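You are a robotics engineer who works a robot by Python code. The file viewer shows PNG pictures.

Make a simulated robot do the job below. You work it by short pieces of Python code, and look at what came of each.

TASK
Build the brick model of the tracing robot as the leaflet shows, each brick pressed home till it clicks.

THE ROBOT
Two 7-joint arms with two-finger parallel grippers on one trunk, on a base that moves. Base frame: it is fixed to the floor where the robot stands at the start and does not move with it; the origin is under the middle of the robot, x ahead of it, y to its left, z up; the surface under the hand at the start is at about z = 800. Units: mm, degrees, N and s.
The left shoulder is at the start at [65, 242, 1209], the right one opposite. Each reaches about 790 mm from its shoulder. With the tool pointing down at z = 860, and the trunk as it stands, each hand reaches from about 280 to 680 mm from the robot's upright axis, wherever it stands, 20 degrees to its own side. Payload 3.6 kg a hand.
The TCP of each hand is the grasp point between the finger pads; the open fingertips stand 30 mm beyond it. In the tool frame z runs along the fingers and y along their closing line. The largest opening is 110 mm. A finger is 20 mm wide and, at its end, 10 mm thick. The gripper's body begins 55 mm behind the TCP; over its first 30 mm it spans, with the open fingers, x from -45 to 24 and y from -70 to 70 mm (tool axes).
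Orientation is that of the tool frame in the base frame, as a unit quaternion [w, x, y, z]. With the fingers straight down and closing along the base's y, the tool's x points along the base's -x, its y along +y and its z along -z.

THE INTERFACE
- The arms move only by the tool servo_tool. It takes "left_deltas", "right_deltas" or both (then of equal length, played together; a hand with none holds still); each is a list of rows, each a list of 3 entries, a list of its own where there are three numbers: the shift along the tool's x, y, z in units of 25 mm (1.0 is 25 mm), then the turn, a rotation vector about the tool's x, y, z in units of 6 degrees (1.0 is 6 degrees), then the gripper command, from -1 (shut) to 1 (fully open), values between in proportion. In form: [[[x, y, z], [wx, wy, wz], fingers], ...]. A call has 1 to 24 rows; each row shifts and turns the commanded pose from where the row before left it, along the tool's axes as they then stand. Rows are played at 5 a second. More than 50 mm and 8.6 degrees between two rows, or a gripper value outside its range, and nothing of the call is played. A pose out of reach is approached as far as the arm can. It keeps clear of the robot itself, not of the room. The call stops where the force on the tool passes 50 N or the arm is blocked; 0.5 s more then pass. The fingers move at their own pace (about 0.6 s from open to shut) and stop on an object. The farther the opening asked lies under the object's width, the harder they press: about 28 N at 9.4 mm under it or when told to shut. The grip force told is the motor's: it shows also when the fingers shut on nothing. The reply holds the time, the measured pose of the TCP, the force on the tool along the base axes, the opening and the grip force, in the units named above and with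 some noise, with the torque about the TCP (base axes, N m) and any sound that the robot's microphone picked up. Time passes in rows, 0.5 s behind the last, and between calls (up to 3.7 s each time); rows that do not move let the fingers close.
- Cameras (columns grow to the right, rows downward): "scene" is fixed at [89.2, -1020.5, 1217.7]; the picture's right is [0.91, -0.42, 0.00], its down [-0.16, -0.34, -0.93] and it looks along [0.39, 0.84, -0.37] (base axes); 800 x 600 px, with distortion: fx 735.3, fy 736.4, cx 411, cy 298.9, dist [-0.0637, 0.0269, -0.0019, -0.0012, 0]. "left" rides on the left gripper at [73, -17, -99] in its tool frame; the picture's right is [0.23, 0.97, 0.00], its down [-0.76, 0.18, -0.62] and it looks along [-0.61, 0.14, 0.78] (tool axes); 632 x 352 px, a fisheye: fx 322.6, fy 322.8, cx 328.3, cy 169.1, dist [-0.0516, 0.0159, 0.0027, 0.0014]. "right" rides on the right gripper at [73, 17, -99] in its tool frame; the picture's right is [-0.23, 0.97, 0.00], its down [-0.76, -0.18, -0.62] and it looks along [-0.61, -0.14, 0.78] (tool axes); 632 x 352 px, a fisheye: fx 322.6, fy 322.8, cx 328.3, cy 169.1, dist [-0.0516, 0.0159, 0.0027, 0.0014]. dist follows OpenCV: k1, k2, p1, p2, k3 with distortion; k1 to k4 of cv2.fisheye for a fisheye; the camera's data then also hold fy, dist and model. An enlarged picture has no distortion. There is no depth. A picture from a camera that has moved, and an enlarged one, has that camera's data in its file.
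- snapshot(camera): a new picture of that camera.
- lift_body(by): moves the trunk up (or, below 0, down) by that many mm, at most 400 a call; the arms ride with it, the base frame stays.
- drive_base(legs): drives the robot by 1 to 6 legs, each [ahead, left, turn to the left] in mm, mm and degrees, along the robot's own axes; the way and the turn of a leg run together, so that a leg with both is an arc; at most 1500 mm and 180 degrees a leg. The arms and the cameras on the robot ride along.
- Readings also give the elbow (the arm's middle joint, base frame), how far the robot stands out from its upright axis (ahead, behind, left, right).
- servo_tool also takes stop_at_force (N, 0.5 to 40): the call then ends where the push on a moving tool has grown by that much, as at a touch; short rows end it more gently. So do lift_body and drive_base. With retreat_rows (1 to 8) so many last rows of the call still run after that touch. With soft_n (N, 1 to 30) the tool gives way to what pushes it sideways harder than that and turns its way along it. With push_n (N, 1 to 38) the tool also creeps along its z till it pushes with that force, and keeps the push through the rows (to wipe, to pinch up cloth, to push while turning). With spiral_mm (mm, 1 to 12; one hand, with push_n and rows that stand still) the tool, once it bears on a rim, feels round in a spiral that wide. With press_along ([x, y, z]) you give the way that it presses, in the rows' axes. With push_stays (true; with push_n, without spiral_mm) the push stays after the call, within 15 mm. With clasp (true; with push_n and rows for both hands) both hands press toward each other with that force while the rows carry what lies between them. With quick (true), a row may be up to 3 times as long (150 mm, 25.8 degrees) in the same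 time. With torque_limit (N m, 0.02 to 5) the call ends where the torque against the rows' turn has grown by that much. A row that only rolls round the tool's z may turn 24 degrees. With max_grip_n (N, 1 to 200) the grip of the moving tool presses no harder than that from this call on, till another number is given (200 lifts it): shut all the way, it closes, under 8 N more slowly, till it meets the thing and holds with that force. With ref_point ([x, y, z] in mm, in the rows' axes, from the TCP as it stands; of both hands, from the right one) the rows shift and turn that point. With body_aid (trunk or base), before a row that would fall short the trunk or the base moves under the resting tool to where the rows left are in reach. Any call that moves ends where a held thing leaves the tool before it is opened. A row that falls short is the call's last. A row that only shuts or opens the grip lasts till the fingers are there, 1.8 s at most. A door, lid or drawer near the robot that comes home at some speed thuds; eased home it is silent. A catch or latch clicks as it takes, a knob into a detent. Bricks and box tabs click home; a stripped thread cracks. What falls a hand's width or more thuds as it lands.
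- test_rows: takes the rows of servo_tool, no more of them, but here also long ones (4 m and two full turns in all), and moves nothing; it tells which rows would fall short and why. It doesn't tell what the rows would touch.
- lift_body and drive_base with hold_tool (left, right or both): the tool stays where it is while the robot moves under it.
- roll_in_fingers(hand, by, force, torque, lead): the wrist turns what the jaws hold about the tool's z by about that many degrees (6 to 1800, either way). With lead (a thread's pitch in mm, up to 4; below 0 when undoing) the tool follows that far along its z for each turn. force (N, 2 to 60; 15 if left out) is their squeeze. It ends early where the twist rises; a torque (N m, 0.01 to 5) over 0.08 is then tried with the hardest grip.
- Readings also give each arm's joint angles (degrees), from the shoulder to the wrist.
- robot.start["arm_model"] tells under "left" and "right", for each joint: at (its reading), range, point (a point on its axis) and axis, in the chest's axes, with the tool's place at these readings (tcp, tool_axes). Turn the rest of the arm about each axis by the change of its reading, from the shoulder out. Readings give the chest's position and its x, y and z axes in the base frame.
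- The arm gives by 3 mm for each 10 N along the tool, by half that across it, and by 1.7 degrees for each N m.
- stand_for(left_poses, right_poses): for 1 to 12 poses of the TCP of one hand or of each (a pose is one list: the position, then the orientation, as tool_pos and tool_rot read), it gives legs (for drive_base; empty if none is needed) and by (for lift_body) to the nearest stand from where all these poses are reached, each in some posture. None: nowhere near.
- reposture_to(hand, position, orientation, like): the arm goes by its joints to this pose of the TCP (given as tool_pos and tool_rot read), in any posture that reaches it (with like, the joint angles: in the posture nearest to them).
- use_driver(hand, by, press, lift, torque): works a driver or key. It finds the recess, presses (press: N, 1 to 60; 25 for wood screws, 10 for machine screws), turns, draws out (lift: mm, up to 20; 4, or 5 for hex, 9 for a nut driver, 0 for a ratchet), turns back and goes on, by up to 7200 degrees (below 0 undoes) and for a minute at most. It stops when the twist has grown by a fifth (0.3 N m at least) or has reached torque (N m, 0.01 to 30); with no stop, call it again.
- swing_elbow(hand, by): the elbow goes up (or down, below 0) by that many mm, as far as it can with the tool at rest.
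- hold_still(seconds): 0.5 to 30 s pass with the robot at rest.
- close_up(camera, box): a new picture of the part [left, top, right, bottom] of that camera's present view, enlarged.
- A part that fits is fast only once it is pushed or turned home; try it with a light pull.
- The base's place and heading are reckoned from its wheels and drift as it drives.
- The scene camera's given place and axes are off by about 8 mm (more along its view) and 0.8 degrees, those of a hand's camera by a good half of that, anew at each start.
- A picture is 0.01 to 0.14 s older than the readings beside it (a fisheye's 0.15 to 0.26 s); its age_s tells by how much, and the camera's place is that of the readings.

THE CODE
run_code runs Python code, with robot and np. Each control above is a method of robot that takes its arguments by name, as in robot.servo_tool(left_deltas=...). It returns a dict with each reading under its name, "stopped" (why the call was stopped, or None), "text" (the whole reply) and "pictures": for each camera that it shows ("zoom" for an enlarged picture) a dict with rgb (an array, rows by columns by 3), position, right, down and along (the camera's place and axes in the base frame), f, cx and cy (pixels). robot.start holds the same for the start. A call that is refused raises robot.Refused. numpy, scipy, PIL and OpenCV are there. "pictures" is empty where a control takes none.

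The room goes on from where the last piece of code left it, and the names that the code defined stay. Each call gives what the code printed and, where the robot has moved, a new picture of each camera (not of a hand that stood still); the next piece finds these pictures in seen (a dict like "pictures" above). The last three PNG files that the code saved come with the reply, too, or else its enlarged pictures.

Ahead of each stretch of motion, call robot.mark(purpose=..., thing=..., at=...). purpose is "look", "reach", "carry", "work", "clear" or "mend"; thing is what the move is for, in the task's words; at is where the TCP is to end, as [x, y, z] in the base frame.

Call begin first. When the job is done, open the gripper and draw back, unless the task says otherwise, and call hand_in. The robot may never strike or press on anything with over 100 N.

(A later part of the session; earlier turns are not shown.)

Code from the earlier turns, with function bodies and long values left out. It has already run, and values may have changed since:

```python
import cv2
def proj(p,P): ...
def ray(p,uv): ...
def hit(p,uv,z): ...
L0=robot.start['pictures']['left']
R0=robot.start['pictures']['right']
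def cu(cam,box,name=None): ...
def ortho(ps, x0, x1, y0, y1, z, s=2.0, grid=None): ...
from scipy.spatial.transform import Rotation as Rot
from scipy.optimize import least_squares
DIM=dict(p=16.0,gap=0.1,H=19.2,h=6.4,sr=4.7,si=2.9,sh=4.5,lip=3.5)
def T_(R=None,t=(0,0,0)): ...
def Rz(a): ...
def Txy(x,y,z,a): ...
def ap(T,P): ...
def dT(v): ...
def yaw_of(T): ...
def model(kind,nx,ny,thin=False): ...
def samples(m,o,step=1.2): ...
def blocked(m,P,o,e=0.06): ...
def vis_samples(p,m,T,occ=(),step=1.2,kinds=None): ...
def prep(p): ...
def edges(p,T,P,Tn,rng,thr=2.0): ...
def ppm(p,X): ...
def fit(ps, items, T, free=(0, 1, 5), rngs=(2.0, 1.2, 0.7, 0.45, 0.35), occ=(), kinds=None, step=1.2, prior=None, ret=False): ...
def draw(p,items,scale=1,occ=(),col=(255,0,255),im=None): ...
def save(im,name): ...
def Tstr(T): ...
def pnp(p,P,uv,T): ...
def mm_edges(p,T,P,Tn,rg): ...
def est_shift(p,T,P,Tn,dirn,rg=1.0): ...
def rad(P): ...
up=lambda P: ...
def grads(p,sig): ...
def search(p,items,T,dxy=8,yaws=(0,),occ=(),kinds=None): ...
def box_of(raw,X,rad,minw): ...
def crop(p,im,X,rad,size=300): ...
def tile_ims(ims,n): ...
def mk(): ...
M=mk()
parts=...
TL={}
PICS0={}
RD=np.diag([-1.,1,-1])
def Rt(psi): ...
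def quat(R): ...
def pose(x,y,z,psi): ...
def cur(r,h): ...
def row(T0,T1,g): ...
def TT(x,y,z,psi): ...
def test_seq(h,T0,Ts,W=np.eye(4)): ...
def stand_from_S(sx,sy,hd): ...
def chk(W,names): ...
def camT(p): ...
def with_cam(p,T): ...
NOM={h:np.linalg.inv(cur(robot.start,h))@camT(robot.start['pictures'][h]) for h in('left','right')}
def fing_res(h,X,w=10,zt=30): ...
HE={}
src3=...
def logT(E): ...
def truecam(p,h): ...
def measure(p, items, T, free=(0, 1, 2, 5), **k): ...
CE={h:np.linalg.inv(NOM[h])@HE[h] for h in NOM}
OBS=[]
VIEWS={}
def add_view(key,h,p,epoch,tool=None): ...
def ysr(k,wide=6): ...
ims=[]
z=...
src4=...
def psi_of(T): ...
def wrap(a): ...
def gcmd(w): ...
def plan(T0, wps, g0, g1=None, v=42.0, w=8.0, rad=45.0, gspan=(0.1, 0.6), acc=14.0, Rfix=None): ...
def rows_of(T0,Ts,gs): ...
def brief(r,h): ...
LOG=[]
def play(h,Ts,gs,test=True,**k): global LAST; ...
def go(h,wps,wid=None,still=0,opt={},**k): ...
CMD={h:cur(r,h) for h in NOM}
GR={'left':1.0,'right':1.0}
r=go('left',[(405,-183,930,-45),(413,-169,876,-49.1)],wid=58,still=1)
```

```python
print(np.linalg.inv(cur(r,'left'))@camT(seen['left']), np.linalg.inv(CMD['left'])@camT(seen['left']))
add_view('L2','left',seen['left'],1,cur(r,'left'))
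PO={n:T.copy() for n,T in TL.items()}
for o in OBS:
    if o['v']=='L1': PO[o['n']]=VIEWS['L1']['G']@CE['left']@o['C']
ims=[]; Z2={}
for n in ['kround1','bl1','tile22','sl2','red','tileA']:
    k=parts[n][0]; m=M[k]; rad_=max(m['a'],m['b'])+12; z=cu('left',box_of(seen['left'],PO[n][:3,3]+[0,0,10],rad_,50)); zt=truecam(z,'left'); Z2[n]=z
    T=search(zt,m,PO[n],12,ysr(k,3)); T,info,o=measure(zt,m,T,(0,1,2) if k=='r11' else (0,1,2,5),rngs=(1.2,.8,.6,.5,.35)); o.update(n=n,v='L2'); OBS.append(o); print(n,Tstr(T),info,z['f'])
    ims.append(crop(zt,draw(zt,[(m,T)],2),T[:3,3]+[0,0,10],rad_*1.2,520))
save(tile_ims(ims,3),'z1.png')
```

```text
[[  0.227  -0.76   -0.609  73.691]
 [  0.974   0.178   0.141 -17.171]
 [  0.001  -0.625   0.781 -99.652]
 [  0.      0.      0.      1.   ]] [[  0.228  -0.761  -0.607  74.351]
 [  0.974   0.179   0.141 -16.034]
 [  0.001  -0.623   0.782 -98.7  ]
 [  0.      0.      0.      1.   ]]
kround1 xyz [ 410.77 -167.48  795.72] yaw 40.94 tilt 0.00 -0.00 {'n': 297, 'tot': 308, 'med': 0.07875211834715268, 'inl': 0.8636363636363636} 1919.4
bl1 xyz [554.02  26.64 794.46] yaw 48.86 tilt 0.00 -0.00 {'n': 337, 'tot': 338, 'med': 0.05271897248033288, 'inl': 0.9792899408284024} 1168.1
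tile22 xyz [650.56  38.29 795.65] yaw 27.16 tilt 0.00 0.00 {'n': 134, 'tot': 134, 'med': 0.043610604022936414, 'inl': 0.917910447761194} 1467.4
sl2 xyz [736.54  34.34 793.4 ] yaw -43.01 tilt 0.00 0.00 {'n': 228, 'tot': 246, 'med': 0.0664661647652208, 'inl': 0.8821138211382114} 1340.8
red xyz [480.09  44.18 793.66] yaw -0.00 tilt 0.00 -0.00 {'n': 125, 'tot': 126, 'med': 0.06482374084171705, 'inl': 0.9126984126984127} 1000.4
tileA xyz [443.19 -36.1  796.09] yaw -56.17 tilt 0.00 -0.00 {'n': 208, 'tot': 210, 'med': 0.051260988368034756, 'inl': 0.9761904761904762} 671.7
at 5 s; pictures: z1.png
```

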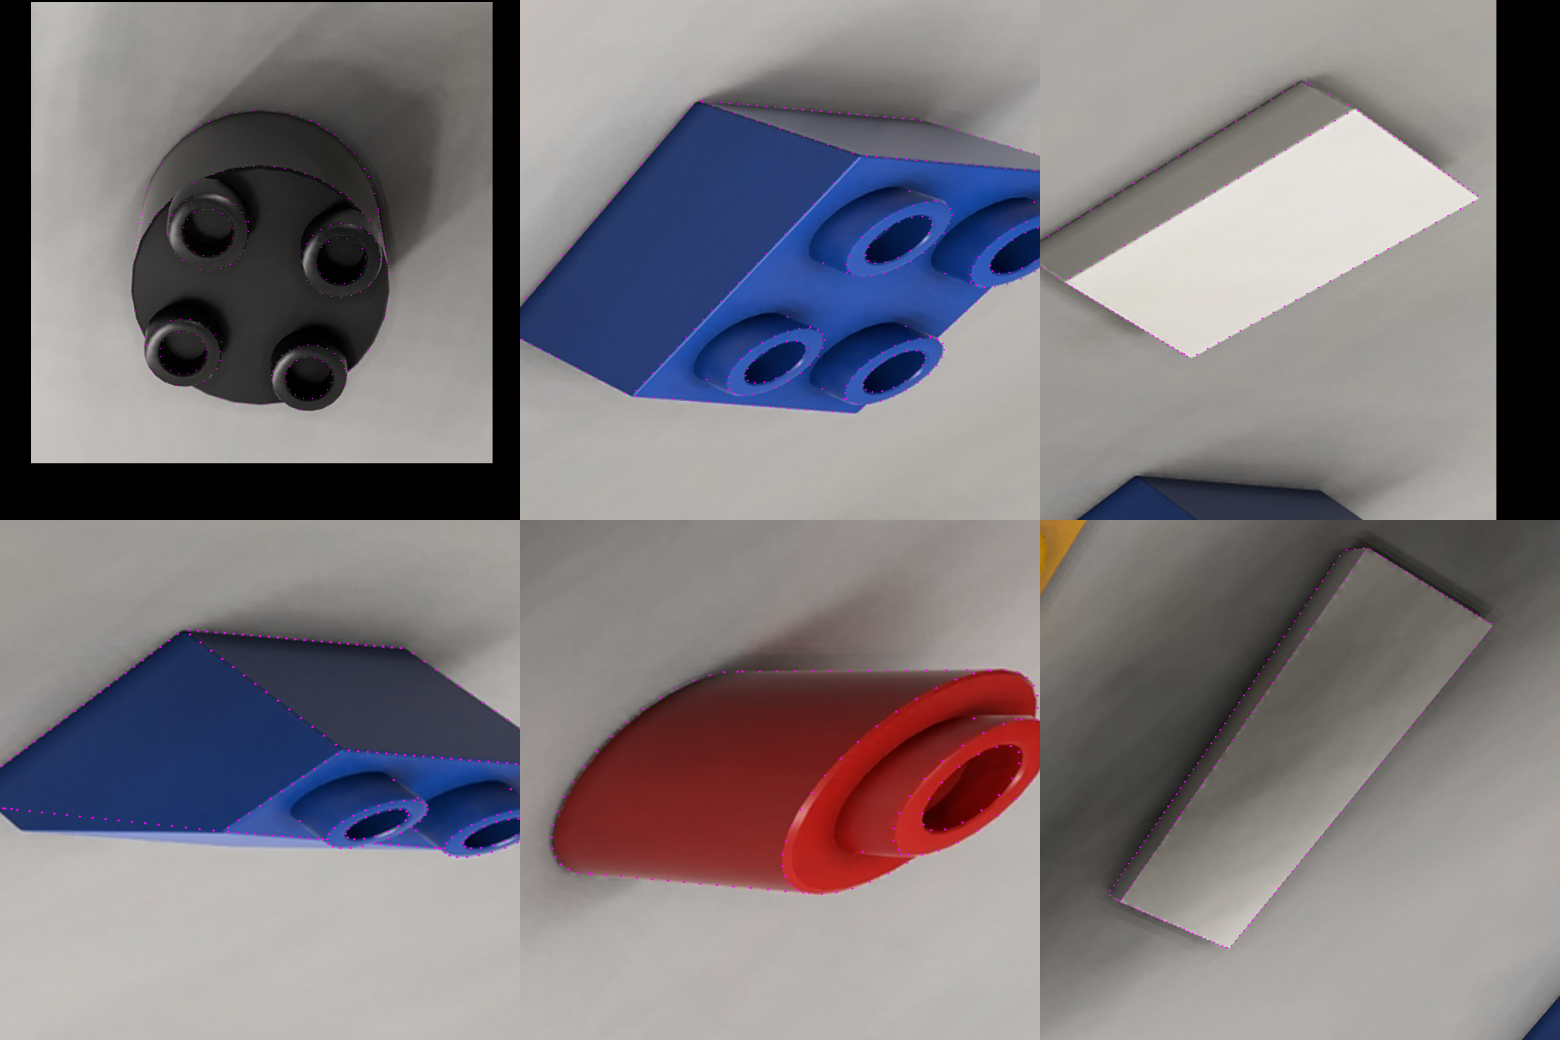

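```python
def dims_fit(zt,m,T):
    T,info,obs=fit(zt,m,T,range(6),rngs=(.6,.5,.4),ret=True); _,P,q,n,s,K,_=obs[0]
    st=np.isin(K,['so','si','ss']); D={}
    if m['kind']=='round': d=np.c_[P[:,:2]/np.linalg.norm(P[:,:2],axis=1,keepdims=True),0*P[:,0]]
    else: d=np.c_[np.sign(P[:,0])*(np.abs(P[:,0])>m['a']-.01),np.sign(P[:,1])*(np.abs(P[:,1])>m['b']-.01),0*P[:,0]]
    if st.any(): D['half']=d*(~st)[:,None]
    D['h']=np.c_[0*P[:,:2],np.clip(P[:,2]/m['h'],0,1)]
    if st.any():
        S=np.array(m['studs']); c=S[np.linalg.norm(P[:,None,:2]-S,axis=2).argmin(1)]; rr=P[:,:2]-c; rr=np.c_[rr/np.linalg.norm(rr,axis=1,keepdims=True),0*P[:,0]]
        D['sh']=np.c_[0*P[:,:2],np.isin(K,['so','si'])]; D['sr']=rr*np.isin(K,['so','ss'])[:,None]; D['si']=rr*(K=='si')[:,None]
    ks=list(D)
    so=least_squares(lambda x:np.r_[((proj(zt,ap(T@dT(x[:6]),P+sum(x[6+i]*D[k] for i,k in enumerate(ks))))-q)*n).sum(1)/s, 0.5*Rot.from_matrix((T@dT(x[:6]))[:3,:3]).apply([0,0,1])[:2]*57],np.zeros(6+len(ks)),loss='cauchy',f_scale=.1)
    base=dict(half=m['a'],h=m['h'],sh=DIM['sh'],sr=DIM['sr'],si=DIM['si'])
    return {k:round(base[k]+so.x[6+i],2) for i,k in enumerate(ks)},Tstr(T@dT(so.x[:6]))
for o in OBS:
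    if o['v']=='L2' and o['n'] in('kround1','bl1','tile22','tileA'):
        print(o['n'],dims_fit(truecam(Z2[o['n']],'left'),M[parts[o['n']][0]],VIEWS['L2']['G']@CE['left']@o['C']))
for n,h in(('orange','right'),('oplate','left'),('plate','right'),('wplate','left'),('bl2','left')):
    o=[o for o in OBS if o['n']==n and o['v']==h[0].upper()+'0'][0]
    print(n,dims_fit(truecam(PICS0[n,h],h),M[parts[n][0]],VIEWS[o['v']]['G']@CE[h]@o['C']))
```

```text
kround1 ({'half': np.float64(15.72), 'h': np.float64(18.56), 'sh': np.float64(4.38), 'sr': np.float64(4.58), 'si': np.float64(2.99)}, 'xyz [ 410.28 -167.17  797.47] yaw 40.87 tilt 0.09 -0.07')
bl1 ({'half': np.float64(15.77), 'h': np.float64(18.9), 'sh': np.float64(4.22), 'sr': np.float64(4.6), 'si': np.float64(2.9)}, 'xyz [552.55  25.53 795.92] yaw 48.84 tilt 0.18 -0.09')
tile22 ({'h': np.float64(6.22)}, 'xyz [651.03  38.51 795.21] yaw 27.07 tilt -0.00 -0.27')
tileA ({'h': np.float64(5.82)}, 'xyz [443.02 -36.26 796.5 ] yaw -56.21 tilt -0.12 -0.33')
orange ({'half': np.float64(15.67), 'h': np.float64(19.01), 'sh': np.float64(4.28), 'sr': np.float64(4.63), 'si': np.float64(2.95)}, 'xyz [ 481.58 -535.71  798.78] yaw 12.40 tilt -0.39 0.03')
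oplate ({'half': np.float64(15.68), 'h': np.float64(5.86), 'sh': np.float64(3.88), 'sr': np.float64(4.57), 'si': np.float64(3.01)}, 'xyz [368.39 -64.   798.13] yaw 26.51 tilt 0.44 -0.55')
plate ({'half': np.float64(79.76), 'h': np.float64(5.99), 'sh': np.float64(3.98), 'sr': np.float64(4.51), 'si': np.float64(2.95)}, 'xyz [ 425.73 -353.88  798.93] yaw -83.31 tilt 0.06 0.31')
wplate ({'half': np.float64(47.75), 'h': np.float64(5.59), 'sh': np.float64(4.16), 'sr': np.float64(4.61), 'si': np.float64(2.91)}, 'xyz [421.36 263.19 797.67] yaw 77.39 tilt 0.00 -0.35')
bl2 ({'half': np.float64(15.71), 'h': np.float64(18.75), 'sh': np.float64(4.23), 'sr': np.float64(4.63), 'si': np.float64(2.87)}, 'xyz [638.9  164.13 798.2 ] yaw 13.28 tilt -0.15 -0.32')
at 5 s; pictures: none, as the robot has not moved
```

```python
DIM.update(gap=0.27,H=18.95,h=6.05,sh=4.25,sr=4.6,si=2.93,lip=6.0); M=mk()
for o in OBS:
    o['sig']=0.01 if o['n']!='plate' else 0.002
    z=Z2.get(o['n']) if o['v']=='L2' else PICS0.get((o['n'],VIEWS[o['v']]['h'])) if o['v'][1]=='0' else None
    if z is not None:
        h=VIEWS[o['v']]['h']; k=parts[o['n']][0]
        T,info,oo=measure(truecam(z,h),M[k],VIEWS[o['v']]['G']@CE[h]@o['C'],(0,1,2) if k=='r11' else (0,1,2,5),rngs=(.8,.6,.5,.35)); o.update(oo); o['sig']=0.004 if o['n']!='plate' else 0.001
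NOMP={'left':np.array([73.2,-17.2,-99.4]),'right':np.array([75.3,17.2,-98.6])}
def mean_rot(h):
    return Rot.from_matrix([(np.linalg.inv(v['tool'])@v['G'])[:3,:3] for v in VIEWS.values() if v['h']==h]).mean().as_matrix()
def BA(verbose=True):
    global CE,HE,ZT,PO,NOM,EP
    for h in NOM: NOM[h]=T_(mean_rot(h),np.mean([(np.linalg.inv(v['tool'])@v['G'])[:3,3] for v in VIEWS.values() if v['h']==h],0))
    names=sorted({o['n'] for o in OBS}); vs=list(VIEWS); eps=sorted({v['epoch'] for v in VIEWS.values()})[:-1]
    iv=14+3*len(eps); io=iv+6*len(vs)
    for o in OBS:
        d=o['C'][:3,:3].T@o['C'][:3,3]; a=o['R'][:,:3]@d*o['sig']; na=a@a; o['W']=np.eye(6)-np.outer(a,a)/na*(1-1/np.sqrt(1+na)); o['Ci']=np.linalg.inv(o['C'])
    def un(x):
        ce={'left':dT(x[:6]),'right':dT(x[6:12])}; ep={e:Txy(x[14+3*i],x[15+3*i],0,x[16+3*i]) for i,e in enumerate(eps)}
        cam={}
        for i,v in enumerate(vs):
            V=VIEWS[v]; cam[v]=ep.get(V['epoch'],np.eye(4))@V['G']@dT(x[iv+6*i:iv+6*i+6])@ce[V['h']]
        po={n:Txy(x[io+3*i],x[io+3*i+1],x[12],x[io+3*i+2]) for i,n in enumerate(names)}
        return ce,cam,po,ep
    def res(x):
        ce,cam,po,ep=un(x); ci={v:np.linalg.inv(c) for v,c in cam.items()}
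        r=[o['W']@(o['R']@logT(o['Ci']@ci[o['v']]@po[o['n']])+o['b']) for o in OBS]
        r+=[x[0:3]/3,x[3:6]/.35,x[6:9]/3,x[9:12]/.35,[(x[13]-9.7)/.4],x[iv:io]/np.tile([.5,.5,.5,.06,.06,.06],len(vs)),x[14:iv]/20]
        r+=[fing_res(h,NOM[h]@ce[h],x[13])/5 for h in NOM]
        r+=[(x[io+2::3]-x0[io+2::3])/100]
        return np.concatenate(r)
    x0=np.r_[logT(CE['left']),logT(CE['right']),797,9.7,np.zeros(io-14),np.ravel([[PO[n][0,3],PO[n][1,3],yaw_of(PO[n])] for n in names])]
    so=least_squares(res,x0,loss='soft_l1',f_scale=2,max_nfev=12,x_scale='jac'); x=so.x; CE,cam,po,EP=un(x); ZT=x[12]; PO.update(po); HE={h:NOM[h]@CE[h] for h in NOM}
    sd=np.sqrt(np.diag(np.linalg.pinv(so.jac.T@so.jac)))
    if verbose:
        print('CE',x[:6],x[6:12],'\nsd',sd[:13],'\nZT',ZT,'w',x[13],'ep',x[14:iv],'rms',np.sqrt(np.mean(so.fun**2)))
        for i,v in enumerate(vs): print(v,x[iv+6*i:iv+6*i+6])
        for h in NOM: print(h,HE[h][:3,3],fing_res(h,HE[h],x[13]))
        print([(o['n'],o['v'],round(np.linalg.norm(so.fun[6*i:6*i+6]),1)) for i,o in enumerate(OBS) if np.linalg.norm(so.fun[6*i:6*i+6])>4])
import time; t=time.time(); BA(); print(time.time()-t)
for n in PO: print(n,Tstr(PO[n]))
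```

```text
CE [-0.174 -2.189 -2.388  0.018 -0.143  0.484] [-3.601 -0.076  3.419  0.084 -0.037 -0.154] 
sd [0.41  0.255 0.774 0.062 0.091 0.091 0.566 0.408 0.905 0.118 0.121 0.091 0.864] 
ZT 796.8887935698269 w 9.698446017666507 ep [ 0.001 -0.158 -0.008] rms 20.020917668313476
L0 [-0.098  0.004 -0.035 -0.    -0.008 -0.001]
R0 [-1.125 -0.185 -0.041  0.02  -0.111 -0.021]
L1 [ 0.022  0.02  -0.023 -0.002  0.002  0.004]
R1 [-0.186 -0.133  0.075  0.007 -0.015 -0.015]
L2 [ 0.425  0.6   -0.217 -0.043  0.038  0.028]
left [  76.22   -18.171 -100.112] [13.994 -2.201 13.92   2.189 13.309 -1.253 12.62  -1.735]
right [ 74.58   13.209 -95.672] [15.1    8.29  18.027  8.294 19.877  7.905 18.495 10.509]
[('plate', 'L0', np.float64(69.1)), ('kround1', 'L0', np.float64(76.6)), ('kround2', 'L0', np.float64(52.3)), ('tile22', 'L0', np.float64(31.0)), ('tileA', 'L0', np.float64(75.2)), ('tileB', 'L0', np.float64(52.2)), ('k1', 'L0', np.float64(82.8)), ('k2', 'L0', np.float64(29.9)), ('k3', 'L0', np.float64(48.9)), ('wplate', 'L0', np.float64(37.1)), ('oplate', 'L0', np.float64(59.5)), ('long', 'L0', np.float64(39.8)), ('bl1', 'L0', np.float64(62.1)), ('bl2', 'L0', np.float64(4.8)), ('sl1', 'L0', np.float64(46.0)), ('green', 'L0', np.float64(19.2)), ('red', 'L0', np.float64(39.5)), ('orange', 'R0', np.float64(111.2)), ('plate', 'R0', np.float64(99.6)), ('plate', 'L1', np.float64(5.5)), ('kround1', 'L1', np.float64(26.6)), ('green', 'L1', np.float64(28.9)), ('oplate', 'L1', np.float64(48.3)), ('tileA', 'L1', np.float64(13.2)), ('long', 'L1', np.float64(11.0)), ('k2', 'L1', np.float64(52.9)), ('k3', 'L1', np.float64(38.2)), ('bl1', 'L1', np.float64(31.0)), ('red', 'L1', np.float64(33.2)), ('sl1', 'L1', np.float64(43.1)), ('bl2', 'L1', np.float64(69.9)), ('tileB', 'L1', np.float64(26.7)), ('orange',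 'L1', np.float64(28.9)), ('rround', 'L1', np.float64(47.9)), ('kround2', 'L1', np.float64(65.8)), ('plate', 'R1', np.float64(16.5)), ('rround', 'R1', np.float64(113.6)), ('kround1', 'L2', np.float64(68.0)), ('bl1', 'L2', np.float64(76.8)), ('tile22', 'L2', np.float64(99.3)), ('sl2', 'L2', np.float64(59.2)), ('red', 'L2', np.float64(53.1)), ('tileA', 'L2', np.float64(35.7))]
7.951205253601074
plate xyz [ 422.7  -359.88  796.89] yaw -83.55 tilt 0.00 0.00
kround1 xyz [ 412.77 -168.52  796.89] yaw 40.84 tilt 0.00 0.00
kround2 xyz [367.15 172.37 796.89] yaw 2.70 tilt 0.00 0.00
tile22 xyz [651.69  42.57 796.89] yaw 27.90 tilt 0.00 0.00
tileA xyz [444.97 -37.77 796.89] yaw -56.26 tilt 0.00 0.00
tileB xyz [616.73 228.73 796.89] yaw 28.03 tilt 0.00 0.00
k1 xyz [277.42 263.66 796.89] yaw -8.38 tilt 0.00 0.00
k2 xyz [416.08 101.39 796.89] yaw 39.54 tilt 0.00 0.00
k3 xyz [490.61 143.03 796.89] yaw 53.17 tilt 0.00 0.00
wplate xyz [420.86 260.84 796.89] yaw 77.54 tilt 0.00 0.00
oplate xyz [368.35 -66.7  796.89] yaw 26.45 tilt 0.00 0.00
long xyz [316.67  32.78 796.89] yaw 88.51 tilt 0.00 0.00
bl1 xyz [555.98  25.2  796.89] yaw 48.89 tilt 0.00 0.00
bl2 xyz [640.33 164.26 796.89] yaw 13.27 tilt 0.00 0.00
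sl1 xyz [565.04 141.23 796.89] yaw -135.78 tilt 0.00 0.00
sl2 xyz [733.69  29.74 796.89] yaw -42.90 tilt 0.00 0.00
green xyz [ 349.06 -134.19  796.89] yaw -0.15 tilt 0.00 0.00
red xyz [481.34  42.74 796.89] yaw -0.44 tilt 0.00 0.00
orange xyz [ 479.34 -543.    796.89] yaw 12.23 tilt 0.00 0.00
rround xyz [ 527.02 -639.89  796.89] yaw 27.76 tilt 0.00 0.00
at 5 s; pictures: none, as the robot has not moved
```

```python
def logT(E):
    R=E[:3,:3]; w=np.array([R[2,1]-R[1,2],R[0,2]-R[2,0],R[1,0]-R[0,1]])/2; s=np.linalg.norm(w); a=np.arctan2(s,(np.trace(R)-1)/2)
    return np.r_[E[:3,3],np.degrees(w*(a/s if s>1e-9 else 1))]
def dT(v):
    T=np.eye(4); T[:3,:3]=cv2.Rodrigues(np.radians(np.array(v[3:6],float)))[0]; T[:3,3]=v[:3]; return T
def BA(verbose=True,its=4):
    global CE,HE,ZT,PO,NOM,EP
    for h in NOM: NOM[h]=T_(mean_rot(h),np.mean([(np.linalg.inv(v['tool'])@v['G'])[:3,3] for v in VIEWS.values() if v['h']==h],0))
    names=sorted({o['n'] for o in OBS}); vs=list(VIEWS); eps=sorted({v['epoch'] for v in VIEWS.values()})[:-1]
    iv=14+3*len(eps); io=iv+6*len(vs)
    for o in OBS:
        d=o['C'][:3,:3].T@o['C'][:3,3]; a=o['R'][:,:3]@d*o['sig']; na=a@a; o['W']=np.eye(6)-np.outer(a,a)/na*(1-1/np.sqrt(1+na)); o['Ci']=np.linalg.inv(o['C'])
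    def un(x):
        ce={'left':dT(x[:6]),'right':dT(x[6:12])}; ep={e:Txy(x[14+3*i],x[15+3*i],0,x[16+3*i]) for i,e in enumerate(eps)}
        cam={}
        for i,v in enumerate(vs):
            V=VIEWS[v]; cam[v]=ep.get(V['epoch'],np.eye(4))@V['G']@dT(x[iv+6*i:iv+6*i+6])@ce[V['h']]
        po={n:dT([x[io+3*i],x[io+3*i+1],x[12],0,0,x[io+3*i+2]]) for i,n in enumerate(names)}
        return ce,cam,po,ep
    def res(x):
        ce,cam,po,ep=un(x); ci={v:np.linalg.inv(c) for v,c in cam.items()}
        r=[o['W']@(o['R']@logT(o['Ci']@ci[o['v']]@po[o['n']])+o['b']) for o in OBS]
        r+=[x[0:3]/3,x[3:6]/.35,x[6:9]/3,x[9:12]/.35,[(x[13]-9.7)/.4],x[iv:io]/np.tile([.5,.5,.5,.06,.06,.06],len(vs)),x[14:iv]/20]
        r+=[fing_res(h,NOM[h]@ce[h],x[13])/5 for h in NOM]
        r+=[(x[io+2::3]-x0[io+2::3])/100]
        return np.concatenate(r)
    x0=np.r_[logT(CE['left']),logT(CE['right']),ZT,9.7,np.zeros(io-14),np.ravel([[PO[n][0,3],PO[n][1,3],yaw_of(PO[n])] for n in names])]
    x=x0.copy(); no=6*len(OBS)
    for it in range(its):
        f=res(x); w=np.ones(len(f))
        if it>0: w[:no]=np.repeat(1/np.sqrt(1+(np.linalg.norm(f[:no].reshape(-1,6),axis=1)/4)**2),6)
        if it<2: J=np.stack([(res(x+1e-4*e)-f)/1e-4 for e in np.eye(len(x))],1)
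        x=x-np.linalg.lstsq(J*w[:,None],f*w,rcond=None)[0]
    f=res(x); CE,cam,po,EP=un(x); ZT=x[12]; PO.update(po); HE={h:NOM[h]@CE[h] for h in NOM}
    sd=np.sqrt(np.diag(np.linalg.pinv(J.T@J)))
    if verbose:
        print('CE',x[:6],x[6:12],'\nsd',sd[:13],'\nZT',ZT,'w',x[13],'ep',x[14:iv],'rms',np.sqrt(np.mean(f**2)))
        for i,v in enumerate(vs): print(v,x[iv+6*i:iv+6*i+6])
        for h in NOM: print(h,HE[h][:3,3],fing_res(h,HE[h],x[13]))
        print([(o['n'],o['v'],float(round(np.linalg.norm(f[6*i:6*i+6]),1))) for i,o in enumerate(OBS) if np.linalg.norm(f[6*i:6*i+6])>4])
t=time.time(); BA(its=6); print(time.time()-t)
for n in PO: print(n,Tstr(PO[n]))
```

```text
CE [-0.049 -1.785 -2.236  0.167  0.117  0.407] [-2.639  0.98   3.519  0.292  0.028 -0.297] 
sd [0.224 0.203 0.371 0.045 0.061 0.065 0.283 0.295 0.358 0.094 0.085 0.062 0.431] 
ZT 797.1326781928782 w 9.598573518900709 ep [-1.335 -3.529 -0.151] rms 0.6224068505637433
L0 [-0.103 -0.098 -0.028 -0.039  0.045  0.015]
R0 [ 0.132 -0.523  0.718  0.043 -0.01   0.022]
L1 [ 0.849  0.468  0.22   0.011 -0.024 -0.074]
R1 [-0.237  0.13  -0.511 -0.022  0.013 -0.049]
L2 [-0.692  0.445 -0.059 -0.    -0.012  0.059]
left [  75.848  -17.955 -100.244] [ 0.125 -3.883 -0.374 -1.369 -0.486  1.441  0.359 -1.408]
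right [ 73.496  13.944 -96.253] [-2.055 -1.057 -0.008 -1.827  1.186  2.197  0.93   2.924]
[]
1.1276540756225586
plate xyz [ 422.65 -357.65  797.13] yaw -83.33 tilt 0.00 0.00
kround1 xyz [ 410.77 -167.26  797.13] yaw 41.05 tilt 0.00 0.00
kround2 xyz [363.33 167.66 797.13] yaw 2.93 tilt 0.00 0.00
tile22 xyz [649.5   38.59 797.13] yaw 27.28 tilt 0.00 0.00
tileA xyz [442.98 -36.19 797.13] yaw -56.08 tilt 0.00 0.00
tileB xyz [612.32 229.16 797.13] yaw 28.28 tilt 0.00 0.00
k1 xyz [271.59 260.26 797.13] yaw -8.54 tilt 0.00 0.00
k2 xyz [412.72  99.77 797.13] yaw 39.62 tilt 0.00 0.00
k3 xyz [486.7  142.29 797.13] yaw 53.38 tilt 0.00 0.00
wplate xyz [418.99 260.87 797.13] yaw 77.46 tilt 0.00 0.00
oplate xyz [366.42 -66.71 797.13] yaw 26.68 tilt 0.00 0.00
long xyz [314.85  33.91 797.13] yaw 88.78 tilt 0.00 0.00
bl1 xyz [552.14  25.78 797.13] yaw 49.03 tilt 0.00 0.00
bl2 xyz [636.96 162.05 797.13] yaw 13.42 tilt 0.00 0.00
sl1 xyz [560.09 140.26 797.13] yaw -135.51 tilt 0.00 0.00
sl2 xyz [730.71  32.9  797.13] yaw -42.88 tilt 0.00 0.00
green xyz [ 347.27 -133.84  797.13] yaw -23.89 tilt 0.00 0.00
red xyz [478.18  42.26 797.13] yaw 3.87 tilt 0.00 0.00
orange xyz [ 478.46 -539.69  797.13] yaw 12.43 tilt 0.00 0.00
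rround xyz [ 525.21 -632.88  797.13] yaw 28.07 tilt 0.00 0.00
at 5 s; pictures: none, as the robot has not moved
```

```python
o=[o for o in OBS if o['v']=='L2' and o['n']=='kround1'][0]
Tvis=PO['kround1']@np.linalg.inv(HE['left']@o['C']); print('tool by vision',Tvis[:3,3],psi_of(Tvis)); 
Tg=camT(seen['left'])@np.linalg.inv(NOM['left']); print('by camera reading',Tg[:3,3],psi_of(Tg),'cmd',CMD['left'][:3,3])
def anchor(h,C,Tobj,wz=0.5):
    # put the bookkept pose where the picture says the tool is, with the measured lean
    G=camT(seen_now(h))@CE[h]; Tt=G@np.linalg.inv(HE[h]); To=G@C
    return Tt,To
def seen_now(h): return robot.snapshot(camera=h)['pictures'][h]
def see(h,items,T,rad_,free=(0,1,2,5),dxy=6,yaws=(0,),raw=None,cen=None,occ=(),minw=50,**k):
    raw=raw or seen_now(h); c=T[:3,3]+[0,0,8] if cen is None else cen
    z=cu(h,box_of(raw,c,rad_,minw)); zt=truecam(z,h)
    if dxy: T=search(zt,items,T,dxy,yaws,occ=occ)
    T,info,o=measure(zt,items,T,free,rngs=(1.2,.8,.6,.45,.35),occ=occ,**k)
    o['C']=np.linalg.inv(camT(zt))@T
    return T,info,o,zt
def toolT(h,raw=None): return camT(raw or seen_now(h))@np.linalg.inv(NOM[h])
T,info,o,zt=see('left',M['r22'],PO['kround1'],28); print(Tstr(T),info)
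CMD['left']=toolT('left')
zz=0.5*(T[2,3]+ZT); c=hit(zt,proj(zt,T[:3,3]+[0,0,19]),zz+19)[0]; print(c,zz)
robot.mark(purpose='reach',thing='black round brick',at=[c[0],c[1],zz+36.5])
Ts,gs=plan(CMD['left'],[(c[0],c[1],zz+58,yaw_of(T)-90),(c[0],c[1],zz+36.5,yaw_of(T)-90)],GR['left'],gcmd(46),v=14,acc=7,gspan=(.3,1))
r=play('left',Ts+[Ts[-1]]*2,gs+[gs[-1],-1.]); print(r['text'])
```

```text
tool by vision [ 412.976 -167.954  875.289] -49.146294087385286
by camera reading [ 413.1   -167.405  875.121] -49.08579314756893 cmd [ 413. -169.  876.]
xyz [ 410.87 -166.54  796.79] yaw 41.01 tilt 0.00 0.00 {'n': 293, 'tot': 306, 'med': 0.0513335014624361, 'inl': 0.9052287581699346}
[ 410.805 -166.494  815.96 ] 796.9596213864457
t=6.9 left pos [412.3, -167.9, 834.9] psi -49.03 lean [0.04 0.36] F [-1.2, 0.7, 1.8] Tq [-0.01, 0.03, -0.01] open 30.2 grip 27.7 stop=None {'left_mean force': [-0.13, 0.14, 1.17], 'right_mean force': [0.09, 0.13, 0.26], "left joints allow a turn about the tool's z of": [240.0, -100.0]}
   joints [74.4, 35.9, -98.0, 110.9, 92.3, -92.6, 67.1] elbow [378.1, 108.6, 1101.7]
clock: 6.9
left_tool_pos: [412.3, -167.9, 834.9]
left_tool_rot: [-0.003, 0.415, 0.91, 0.001]
left_contact_force: [-1.2, 0.7, 1.8]
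left_mean force: [-0.13, 0.14, 1.17]
left_wrist_torque: [-0.01, 0.03, -0.01]
left_opening: 30.2
left_gripper_force: 27.7
left_joint angles: [74.4, 35.9, -98.0, 110.9, 92.3, -92.6, 67.1]
left_elbow: [378.1, 108.6, 1101.7]
right_tool_pos: [281.5, -733.5, 1080.1]
right_tool_rot: [-0.001, 0.081, 0.997, -0.001]
right_contact_force: [1.0, 0.4, 0.3]
right_mean force: [0.09, 0.13, 0.26]
right_wrist_torque: [0.01, -0.03, 0.01]
right_opening: 110.0
right_gripper_force: 0.1
right_joint angles: [42.5, 92.0, -24.3, 118.4, 139.1, -122.7, 70.2]
right_elbow: [1.8, -795.5, 1225.3]
left joints allow a turn about the tool's z of: [240.0, -100.0]
trunk travel left (down, up): [-325.0, 438.0]
robot x, y, heading: [5.3, -236.8, -9.3]
stands out: [445.0, 297.0, 465.0, 618.0]
chest position: [49.6, -242.5, 1211.4]
chest axes: [[0.9788, -0.1612, -0.1266], [0.1625, 0.9867, 0.0001], [0.1249, -0.0207, 0.992]]
at 7 s; pictures: scene, left, 241_zoom.png
```

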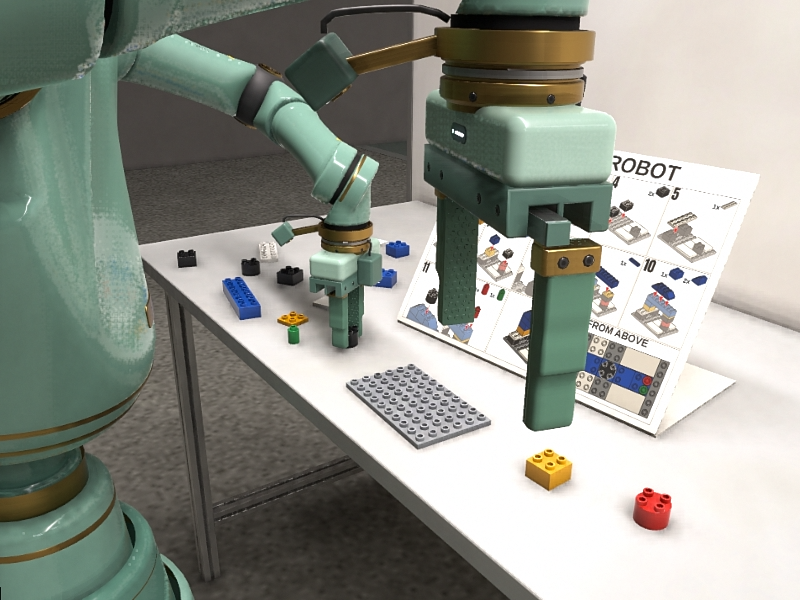

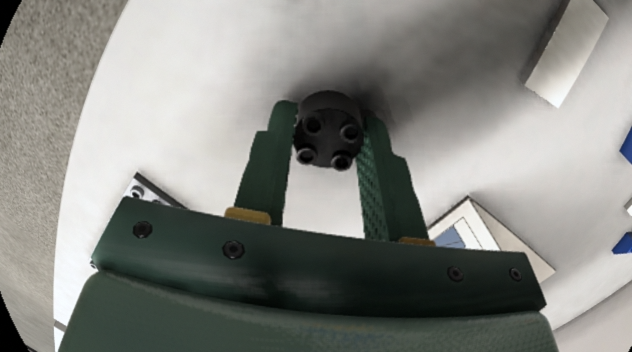

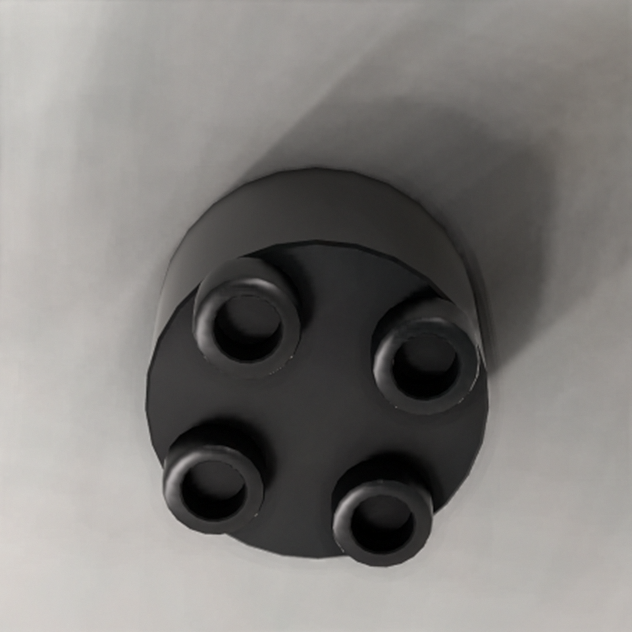

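```python
def finger_occ(h,Tt,opening):
    out=[]
    for s in(-1,1):
        pl=[(1,0,0,10.3),(-1,0,0,10.3),(0,0,1,30.2),(0,0,-1,60),(0,-s,0,-(opening/2-0.3)),(0,s,0,opening/2+11)]
        out.append((dict(poly=[np.array(pl,float)],cyl=[],lines=[],circ=[],e=0),Tt))
        pl=[(1,0,0,10.5),(-1,0,0,10.5),(0,0,1,5),(0,0,-1,60),(0,-s,0,-(opening/2)),(0,s,0,opening/2+16)]
        out.append((dict(poly=[np.array(pl,float)],cyl=[],lines=[],circ=[],e=0),Tt))
    pl=[(1,0,0,24),(-1,0,0,45),(0,1,0,70),(0,-1,0,70),(0,0,1,-54.5),(0,0,-1,85)]
    out.append((dict(poly=[np.array(pl,float)],cyl=[],lines=[],circ=[],e=0),Tt))
    return out
def rel(Tt,T):   # part in the upright hand frame (x away from the camera, z up)
    return np.linalg.inv(Tt@T_(RD))@T
Tt=toolT('left'); print('tool by camera',Tt[:3,3],psi_of(Tt),'cmd',CMD['left'][:3,3])
occ=finger_occ('left',Tt,30.2)
T,info,o,zt=see('left',M['r22'],PO['kround1'],24,free=range(6),occ=occ,yaws=np.arange(-6,7,2)); print(Tstr(T),info,'\nin hand',Tstr(rel(Tt,T)))
save(draw(zt,[(M['r22'],T)],1.5,occ=occ),'z1.png')
T2,info,o,zt=see('left',M['t42'],PO['tileA'],50); print(Tstr(T2),info,Tstr(PO['tileA']))
add_view('L3','left',seen['left'],1,cur(r,'left')); o.update(n='tileA',v='L3',sig=.002); OBS.append(o)
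```

```text
tool by camera [ 412.093 -167.938  834.225] -49.021094348490855 cmd [ 410.805 -166.494  833.46 ]
xyz [ 412.08 -167.59  796.86] yaw 41.14 tilt -0.05 0.04 {'n': 262, 'tot': 262, 'med': 0.033502883208205825, 'inl': 0.9732824427480916} 
in hand xyz [ -0.05   0.28 -37.37] yaw 90.16 tilt -0.14 -0.31
xyz [443.71 -36.34 797.34] yaw -56.18 tilt 0.00 0.00 {'n': 180, 'tot': 207, 'med': 0.02423583218626251, 'inl': 0.8067632850241546} xyz [442.98 -36.19 797.13] yaw -56.08 tilt 0.00 0.00
at 7 s; pictures: z1.png
```

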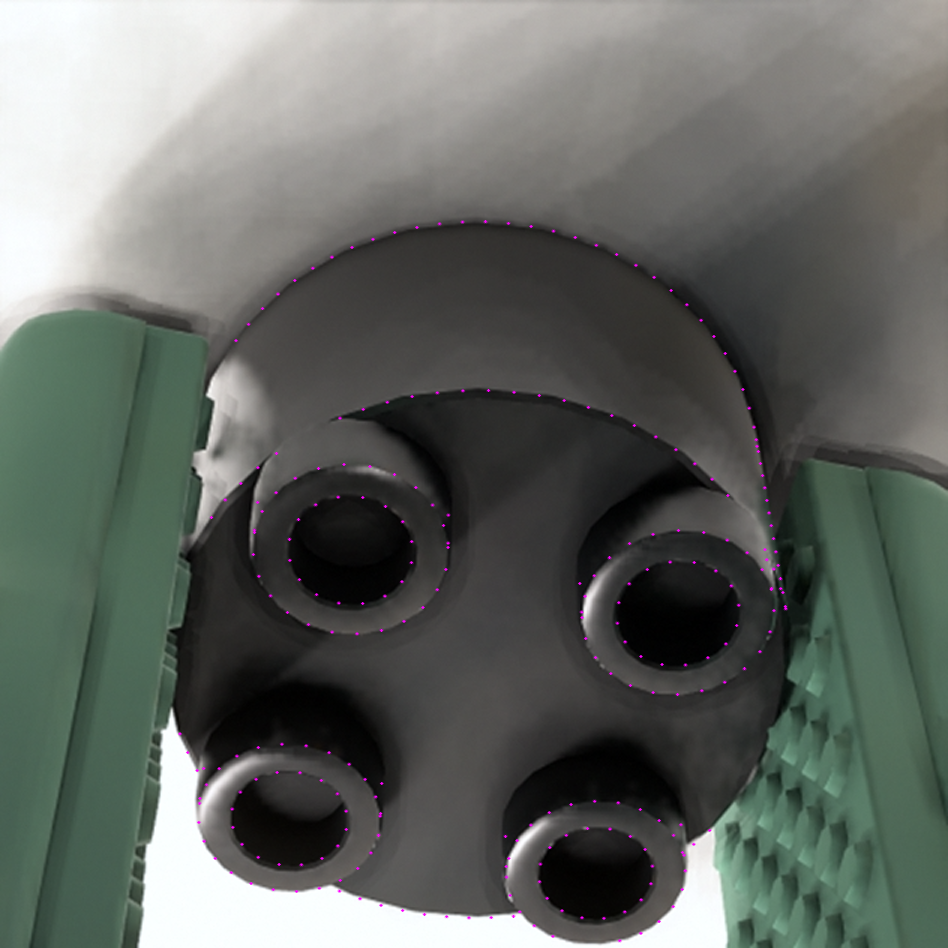

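```python
HOLD=rel(Tt,T)
def cell(i,j,z,a=0): return Txy((i-4.5)*16,(j-2.5)*16,z,a)
Tq=PO['plate']@cell(7.5,2.5,6.4); print(Tstr(Tq))
x,y=Tq[:2,3]; psi=yaw_of(PO['plate'])
robot.mark(purpose='carry',thing='black round brick',at=[x,y,Tq[2,3]+37.4])
r=go('left',[(411,-167,882,-49),(x,y+5,882,psi),(x,y,Tq[2,3]+37.4+14,psi)],still=1,rad=30)
```

```text
xyz [ 428.23 -405.33  803.53] yaw -83.33 tilt 0.00 0.00
t=9.3 left pos [428.6, -404.7, 855.4] psi -83.51 lean [0.15 0.17] F [0.2, 0.0, -0.5] Tq [0.01, 0.0, 0.0] open 30.1 grip 27.9 stop=None {"left joints allow a turn about the tool's z of": [200.0, -140.0]}
   joints [75.4, -8.0, -92.3, 65.9, 100.3, -98.9, 31.9] elbow [377.5, -127.2, 1091.6]
at 9 s; pictures: scene, left
```

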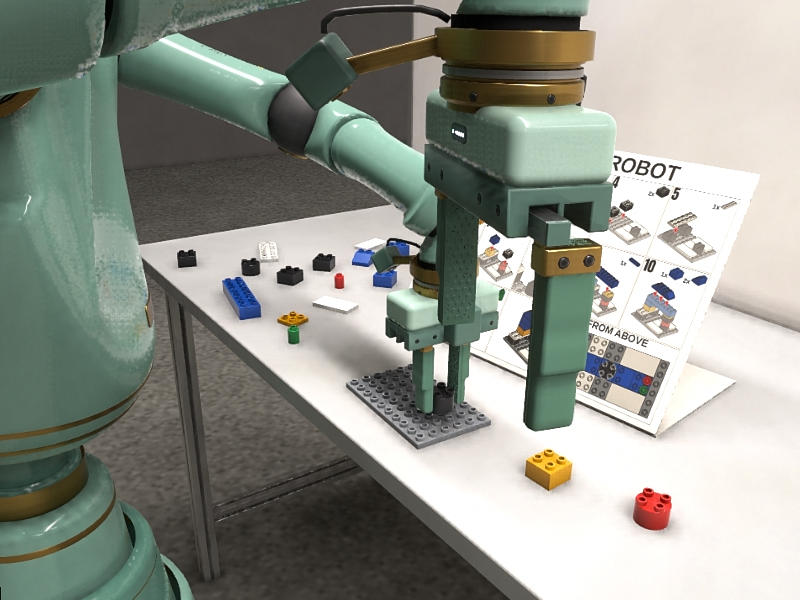

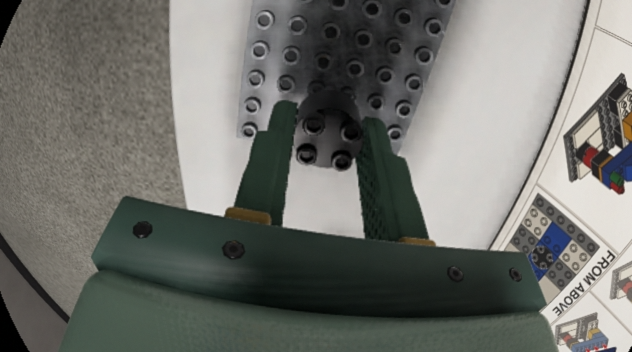

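```python
BUILT=[(M['pl'],np.eye(4))]; BN=['plate']
def held_fit(h,m,H,opening,raw,free=range(6),dxy=3,yaws=(0,),prior=None):
    Tt=toolT(h,raw); occ=finger_occ(h,Tt,opening)
    T,info,o,zt=see(h,m,Tt@T_(RD)@H,max(m['a'],m['b'])+9,free=free,occ=occ,dxy=dxy,yaws=yaws,raw=raw,prior=prior)
    return T,info,zt,Tt,occ
def model_fit(h,raw,occ,cen,rad_=62,dxy=5,free=range(6),items=None):
    return see(h,items or BUILT,PO['plate'],rad_,free=free,occ=occ,dxy=dxy,raw=raw,cen=cen)
def survey(h,m,tgt,H,opening,free=range(6),prior=None,rad_=62,show=True,mfree=range(6),hd=3,hy=(0,)):
    raw=seen_now(h); T,info,zt,Tt,occ=held_fit(h,m,H,opening,raw,free,dxy=hd,yaws=hy,prior=prior); print('in hand',Tstr(rel(Tt,T)),info)
    Tp,info,o,zp=model_fit(h,raw,occ+[(m,T)],ap(PO['plate']@tgt,[0,0,0]),rad_,free=mfree); print('plate',Tstr(Tp),info)
    E=np.linalg.inv(Tp@tgt)@T; print('part from its seat',Tstr(E))
    if show: save(np.hstack([draw(zt,[(m,T)],1.2,occ=occ),draw(zp,[(mm,Tp@Tr) for mm,Tr in BUILT],1.2,occ=occ+[(m,T)])]),'z1.png')
    return dict(T=T,Tp=Tp,Tt=Tt,E=E,o=o,H=rel(Tt,T),raw=raw,tgt=tgt)
tgt=cell(7.5,2.5,6.4,90)
sv=survey('left',M['r22'],tgt,HOLD,30.1); print(sv['Tt'][:3,3],CMD['left'][:3,3])
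for rr in (45,80):
    Tp,info,o,zp=model_fit('left',sv['raw'],finger_occ('left',sv['Tt'],30.1)+[(M['r22'],sv['T'])],ap(PO['plate'],[20,0,6]),rr); print(Tstr(np.linalg.inv(Tp@tgt)@sv['T']),info)
```

```text
in hand xyz [  0.04   0.2  -37.37] yaw 90.10 tilt 0.03 -0.49 {'n': 259, 'tot': 263, 'med': 0.04884086668479104, 'inl': 0.8631178707224335}
plate xyz [ 422.2  -358.04  795.93] yaw -83.35 tilt -0.10 -0.17 {'n': 1204, 'tot': 1241, 'med': 0.057748365440662586, 'inl': 0.9033037872683319}
part from its seat xyz [-0.25 -0.33 15.82] yaw -0.03 tilt 0.04 -0.29
[ 427.52  -406.071  855.607] [ 428.227 -405.33   854.933]
xyz [-0.28 -0.28 15.92] yaw -0.08 tilt 0.16 -0.26 {'n': 1042, 'tot': 1057, 'med': 0.04876368403282426, 'inl': 0.9328287606433302}
xyz [-0.2  -0.36 15.82] yaw -0.01 tilt 0.03 -0.21 {'n': 1282, 'tot': 1339, 'med': 0.07053039306630088, 'inl': 0.8364451082897685}
at 9 s; pictures: z1.png
```

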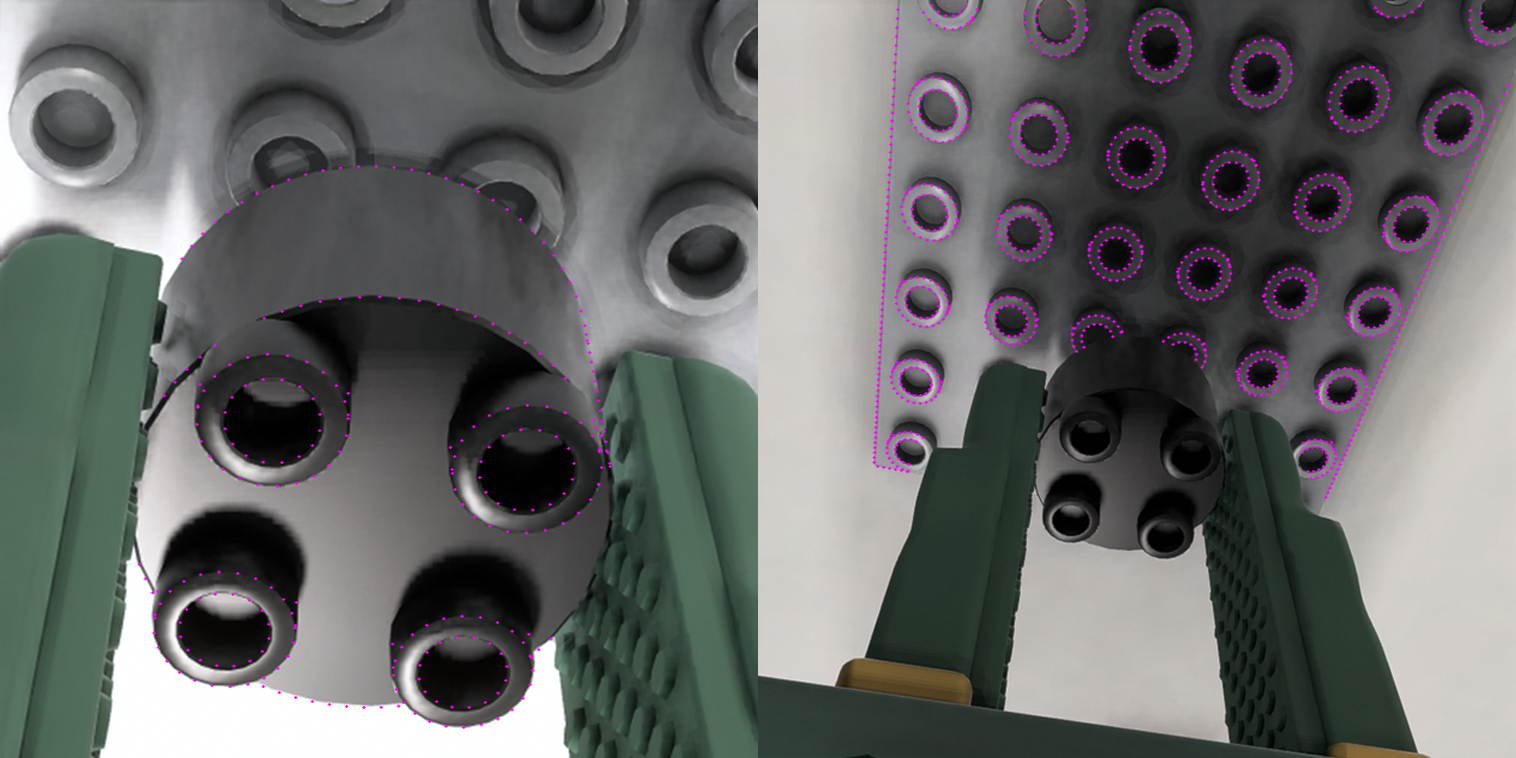

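```python
def seat_pose(h,sv,dz,off=(0,0),tilt=0.0):
    # bookkept tool pose that puts the part dz over its seat
    S=sv['Tp']@sv['tgt']; E=sv['E']; e=Rot.from_matrix(E[:3,:3]).as_euler('ZYX'); Rk=Rot.from_euler('ZYX',[0,e[1]*(1-tilt),e[2]*(1-tilt)]).as_matrix()
    Tt2=S@T_(Rk,(off[0],off[1],dz))@np.linalg.inv(sv['T'])@sv['Tt']
    return sv['CMD']@np.linalg.inv(sv['Tt'])@Tt2
def lerpT(A,B,f):
    D=np.linalg.inv(A)@B; v=logT(D)*f; return A@dT(v)
def sounds(r): return [l for l in r['text'].split('\n') if not any(l.startswith(k) for k in('clock','left_','right_','trunk','robot x','stands','chest','left joints','right joints'))]
def push(h,F,n=4,**k):
    r=robot.servo_tool(**{h+'_deltas':[[[0,0,0],[0,0,0],GR[h]]]*n},push_n=F,**k); global LAST; LAST=r
    LOG.append((h,None,{a:b for a,b in r.items() if a!='pictures'},{c:camT(p) for c,p in r['pictures'].items()})); print(brief(r,h),sounds(r)); return r
sv['CMD']=CMD['left'].copy(); add_view('L4','left',sv['raw'],1,cur(r,'left')); o=sv['o']; o.update(n='plate',v='L4',sig=.001); OBS.append(o)
A=seat_pose('left',sv,10); B=seat_pose('left',sv,5.2); print(B[:3,3])
robot.mark(purpose='work',thing='press the black round brick home',at=list(seat_pose('left',sv,0)[:3,3]))
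r=play('left',[A,lerpT(A,B,.65),B],[-1.]*3,test=False); print(sounds(r))
r=push('left',14,5)
```

```text
[ 428.446 -405.006  844.31 ]
t=10.2 left pos [428.2, -404.6, 844.7] psi -83.51 lean [0.15 0.17] F [0.5, -0.3, 0.2] Tq [0.01, 0.02, -0.02] open 30.1 grip 27.5 stop=None {"left joints allow a turn about the tool's z of": [200.0, -140.0]}
   joints [74.3, -8.4, -92.6, 64.3, 98.9, -97.6, 30.6] elbow [375.0, -126.4, 1091.8]
[]
t=11.3 left pos [428.7, -404.2, 840.3] psi -83.51 lean [-0.01  0.16] F [1.8, 1.5, 15.0] Tq [0.0, -0.01, 0.01] open 30.1 grip 27.3 stop=None {'left_mean force': [1.15, 0.36, 9.66], 'right_mean force': [-0.17, 0.08, 0.12], "left joints allow a turn about the tool's z of": [200.0, -140.0], 'heard': 'click'}
   joints [73.8, -8.7, -92.6, 63.6, 98.2, -97.2, 30.1] elbow [371.2, -127.5, 1087.5] ['heard: click']
at 11 s; pictures: scene, left
```

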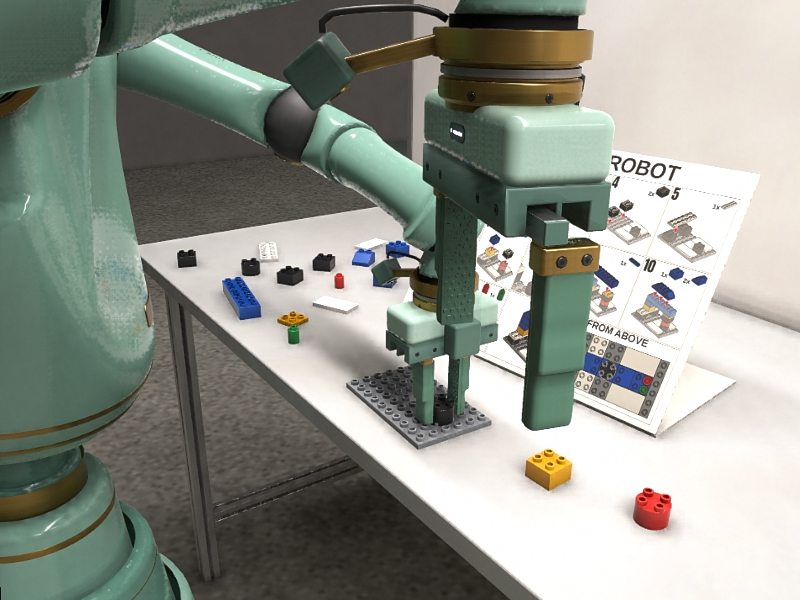

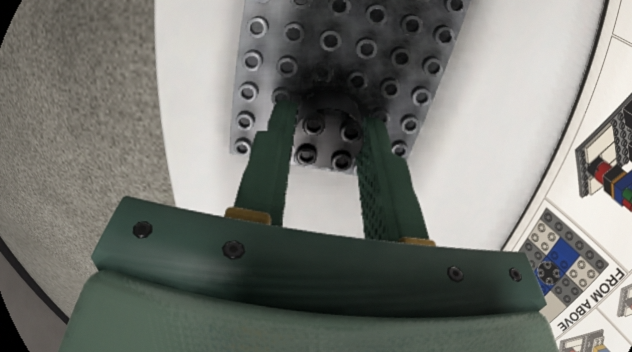

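```python
sv2=survey('left',M['r22'],tgt,sv['H'],30.1); print(sv2['Tt'][:3,3])
z=cu('scene',[395,375,495,450],'z2.png')
```

```text
in hand xyz [ -0.47   0.15 -36.96] yaw 90.14 tilt 0.03 0.10 {'n': 255, 'tot': 264, 'med': 0.03899559838326595, 'inl': 0.8560606060606061}
plate xyz [ 422.84 -358.29  797.63] yaw -83.48 tilt -0.04 -0.26 {'n': 1204, 'tot': 1246, 'med': 0.05760911882449494, 'inl': 0.891653290529695}
part from its seat xyz [0.05 0.22 0.04] yaw 0.13 tilt -0.16 0.22
[ 428.304 -406.283  841.061]
at 11 s; pictures: z1.png, z2.png
```

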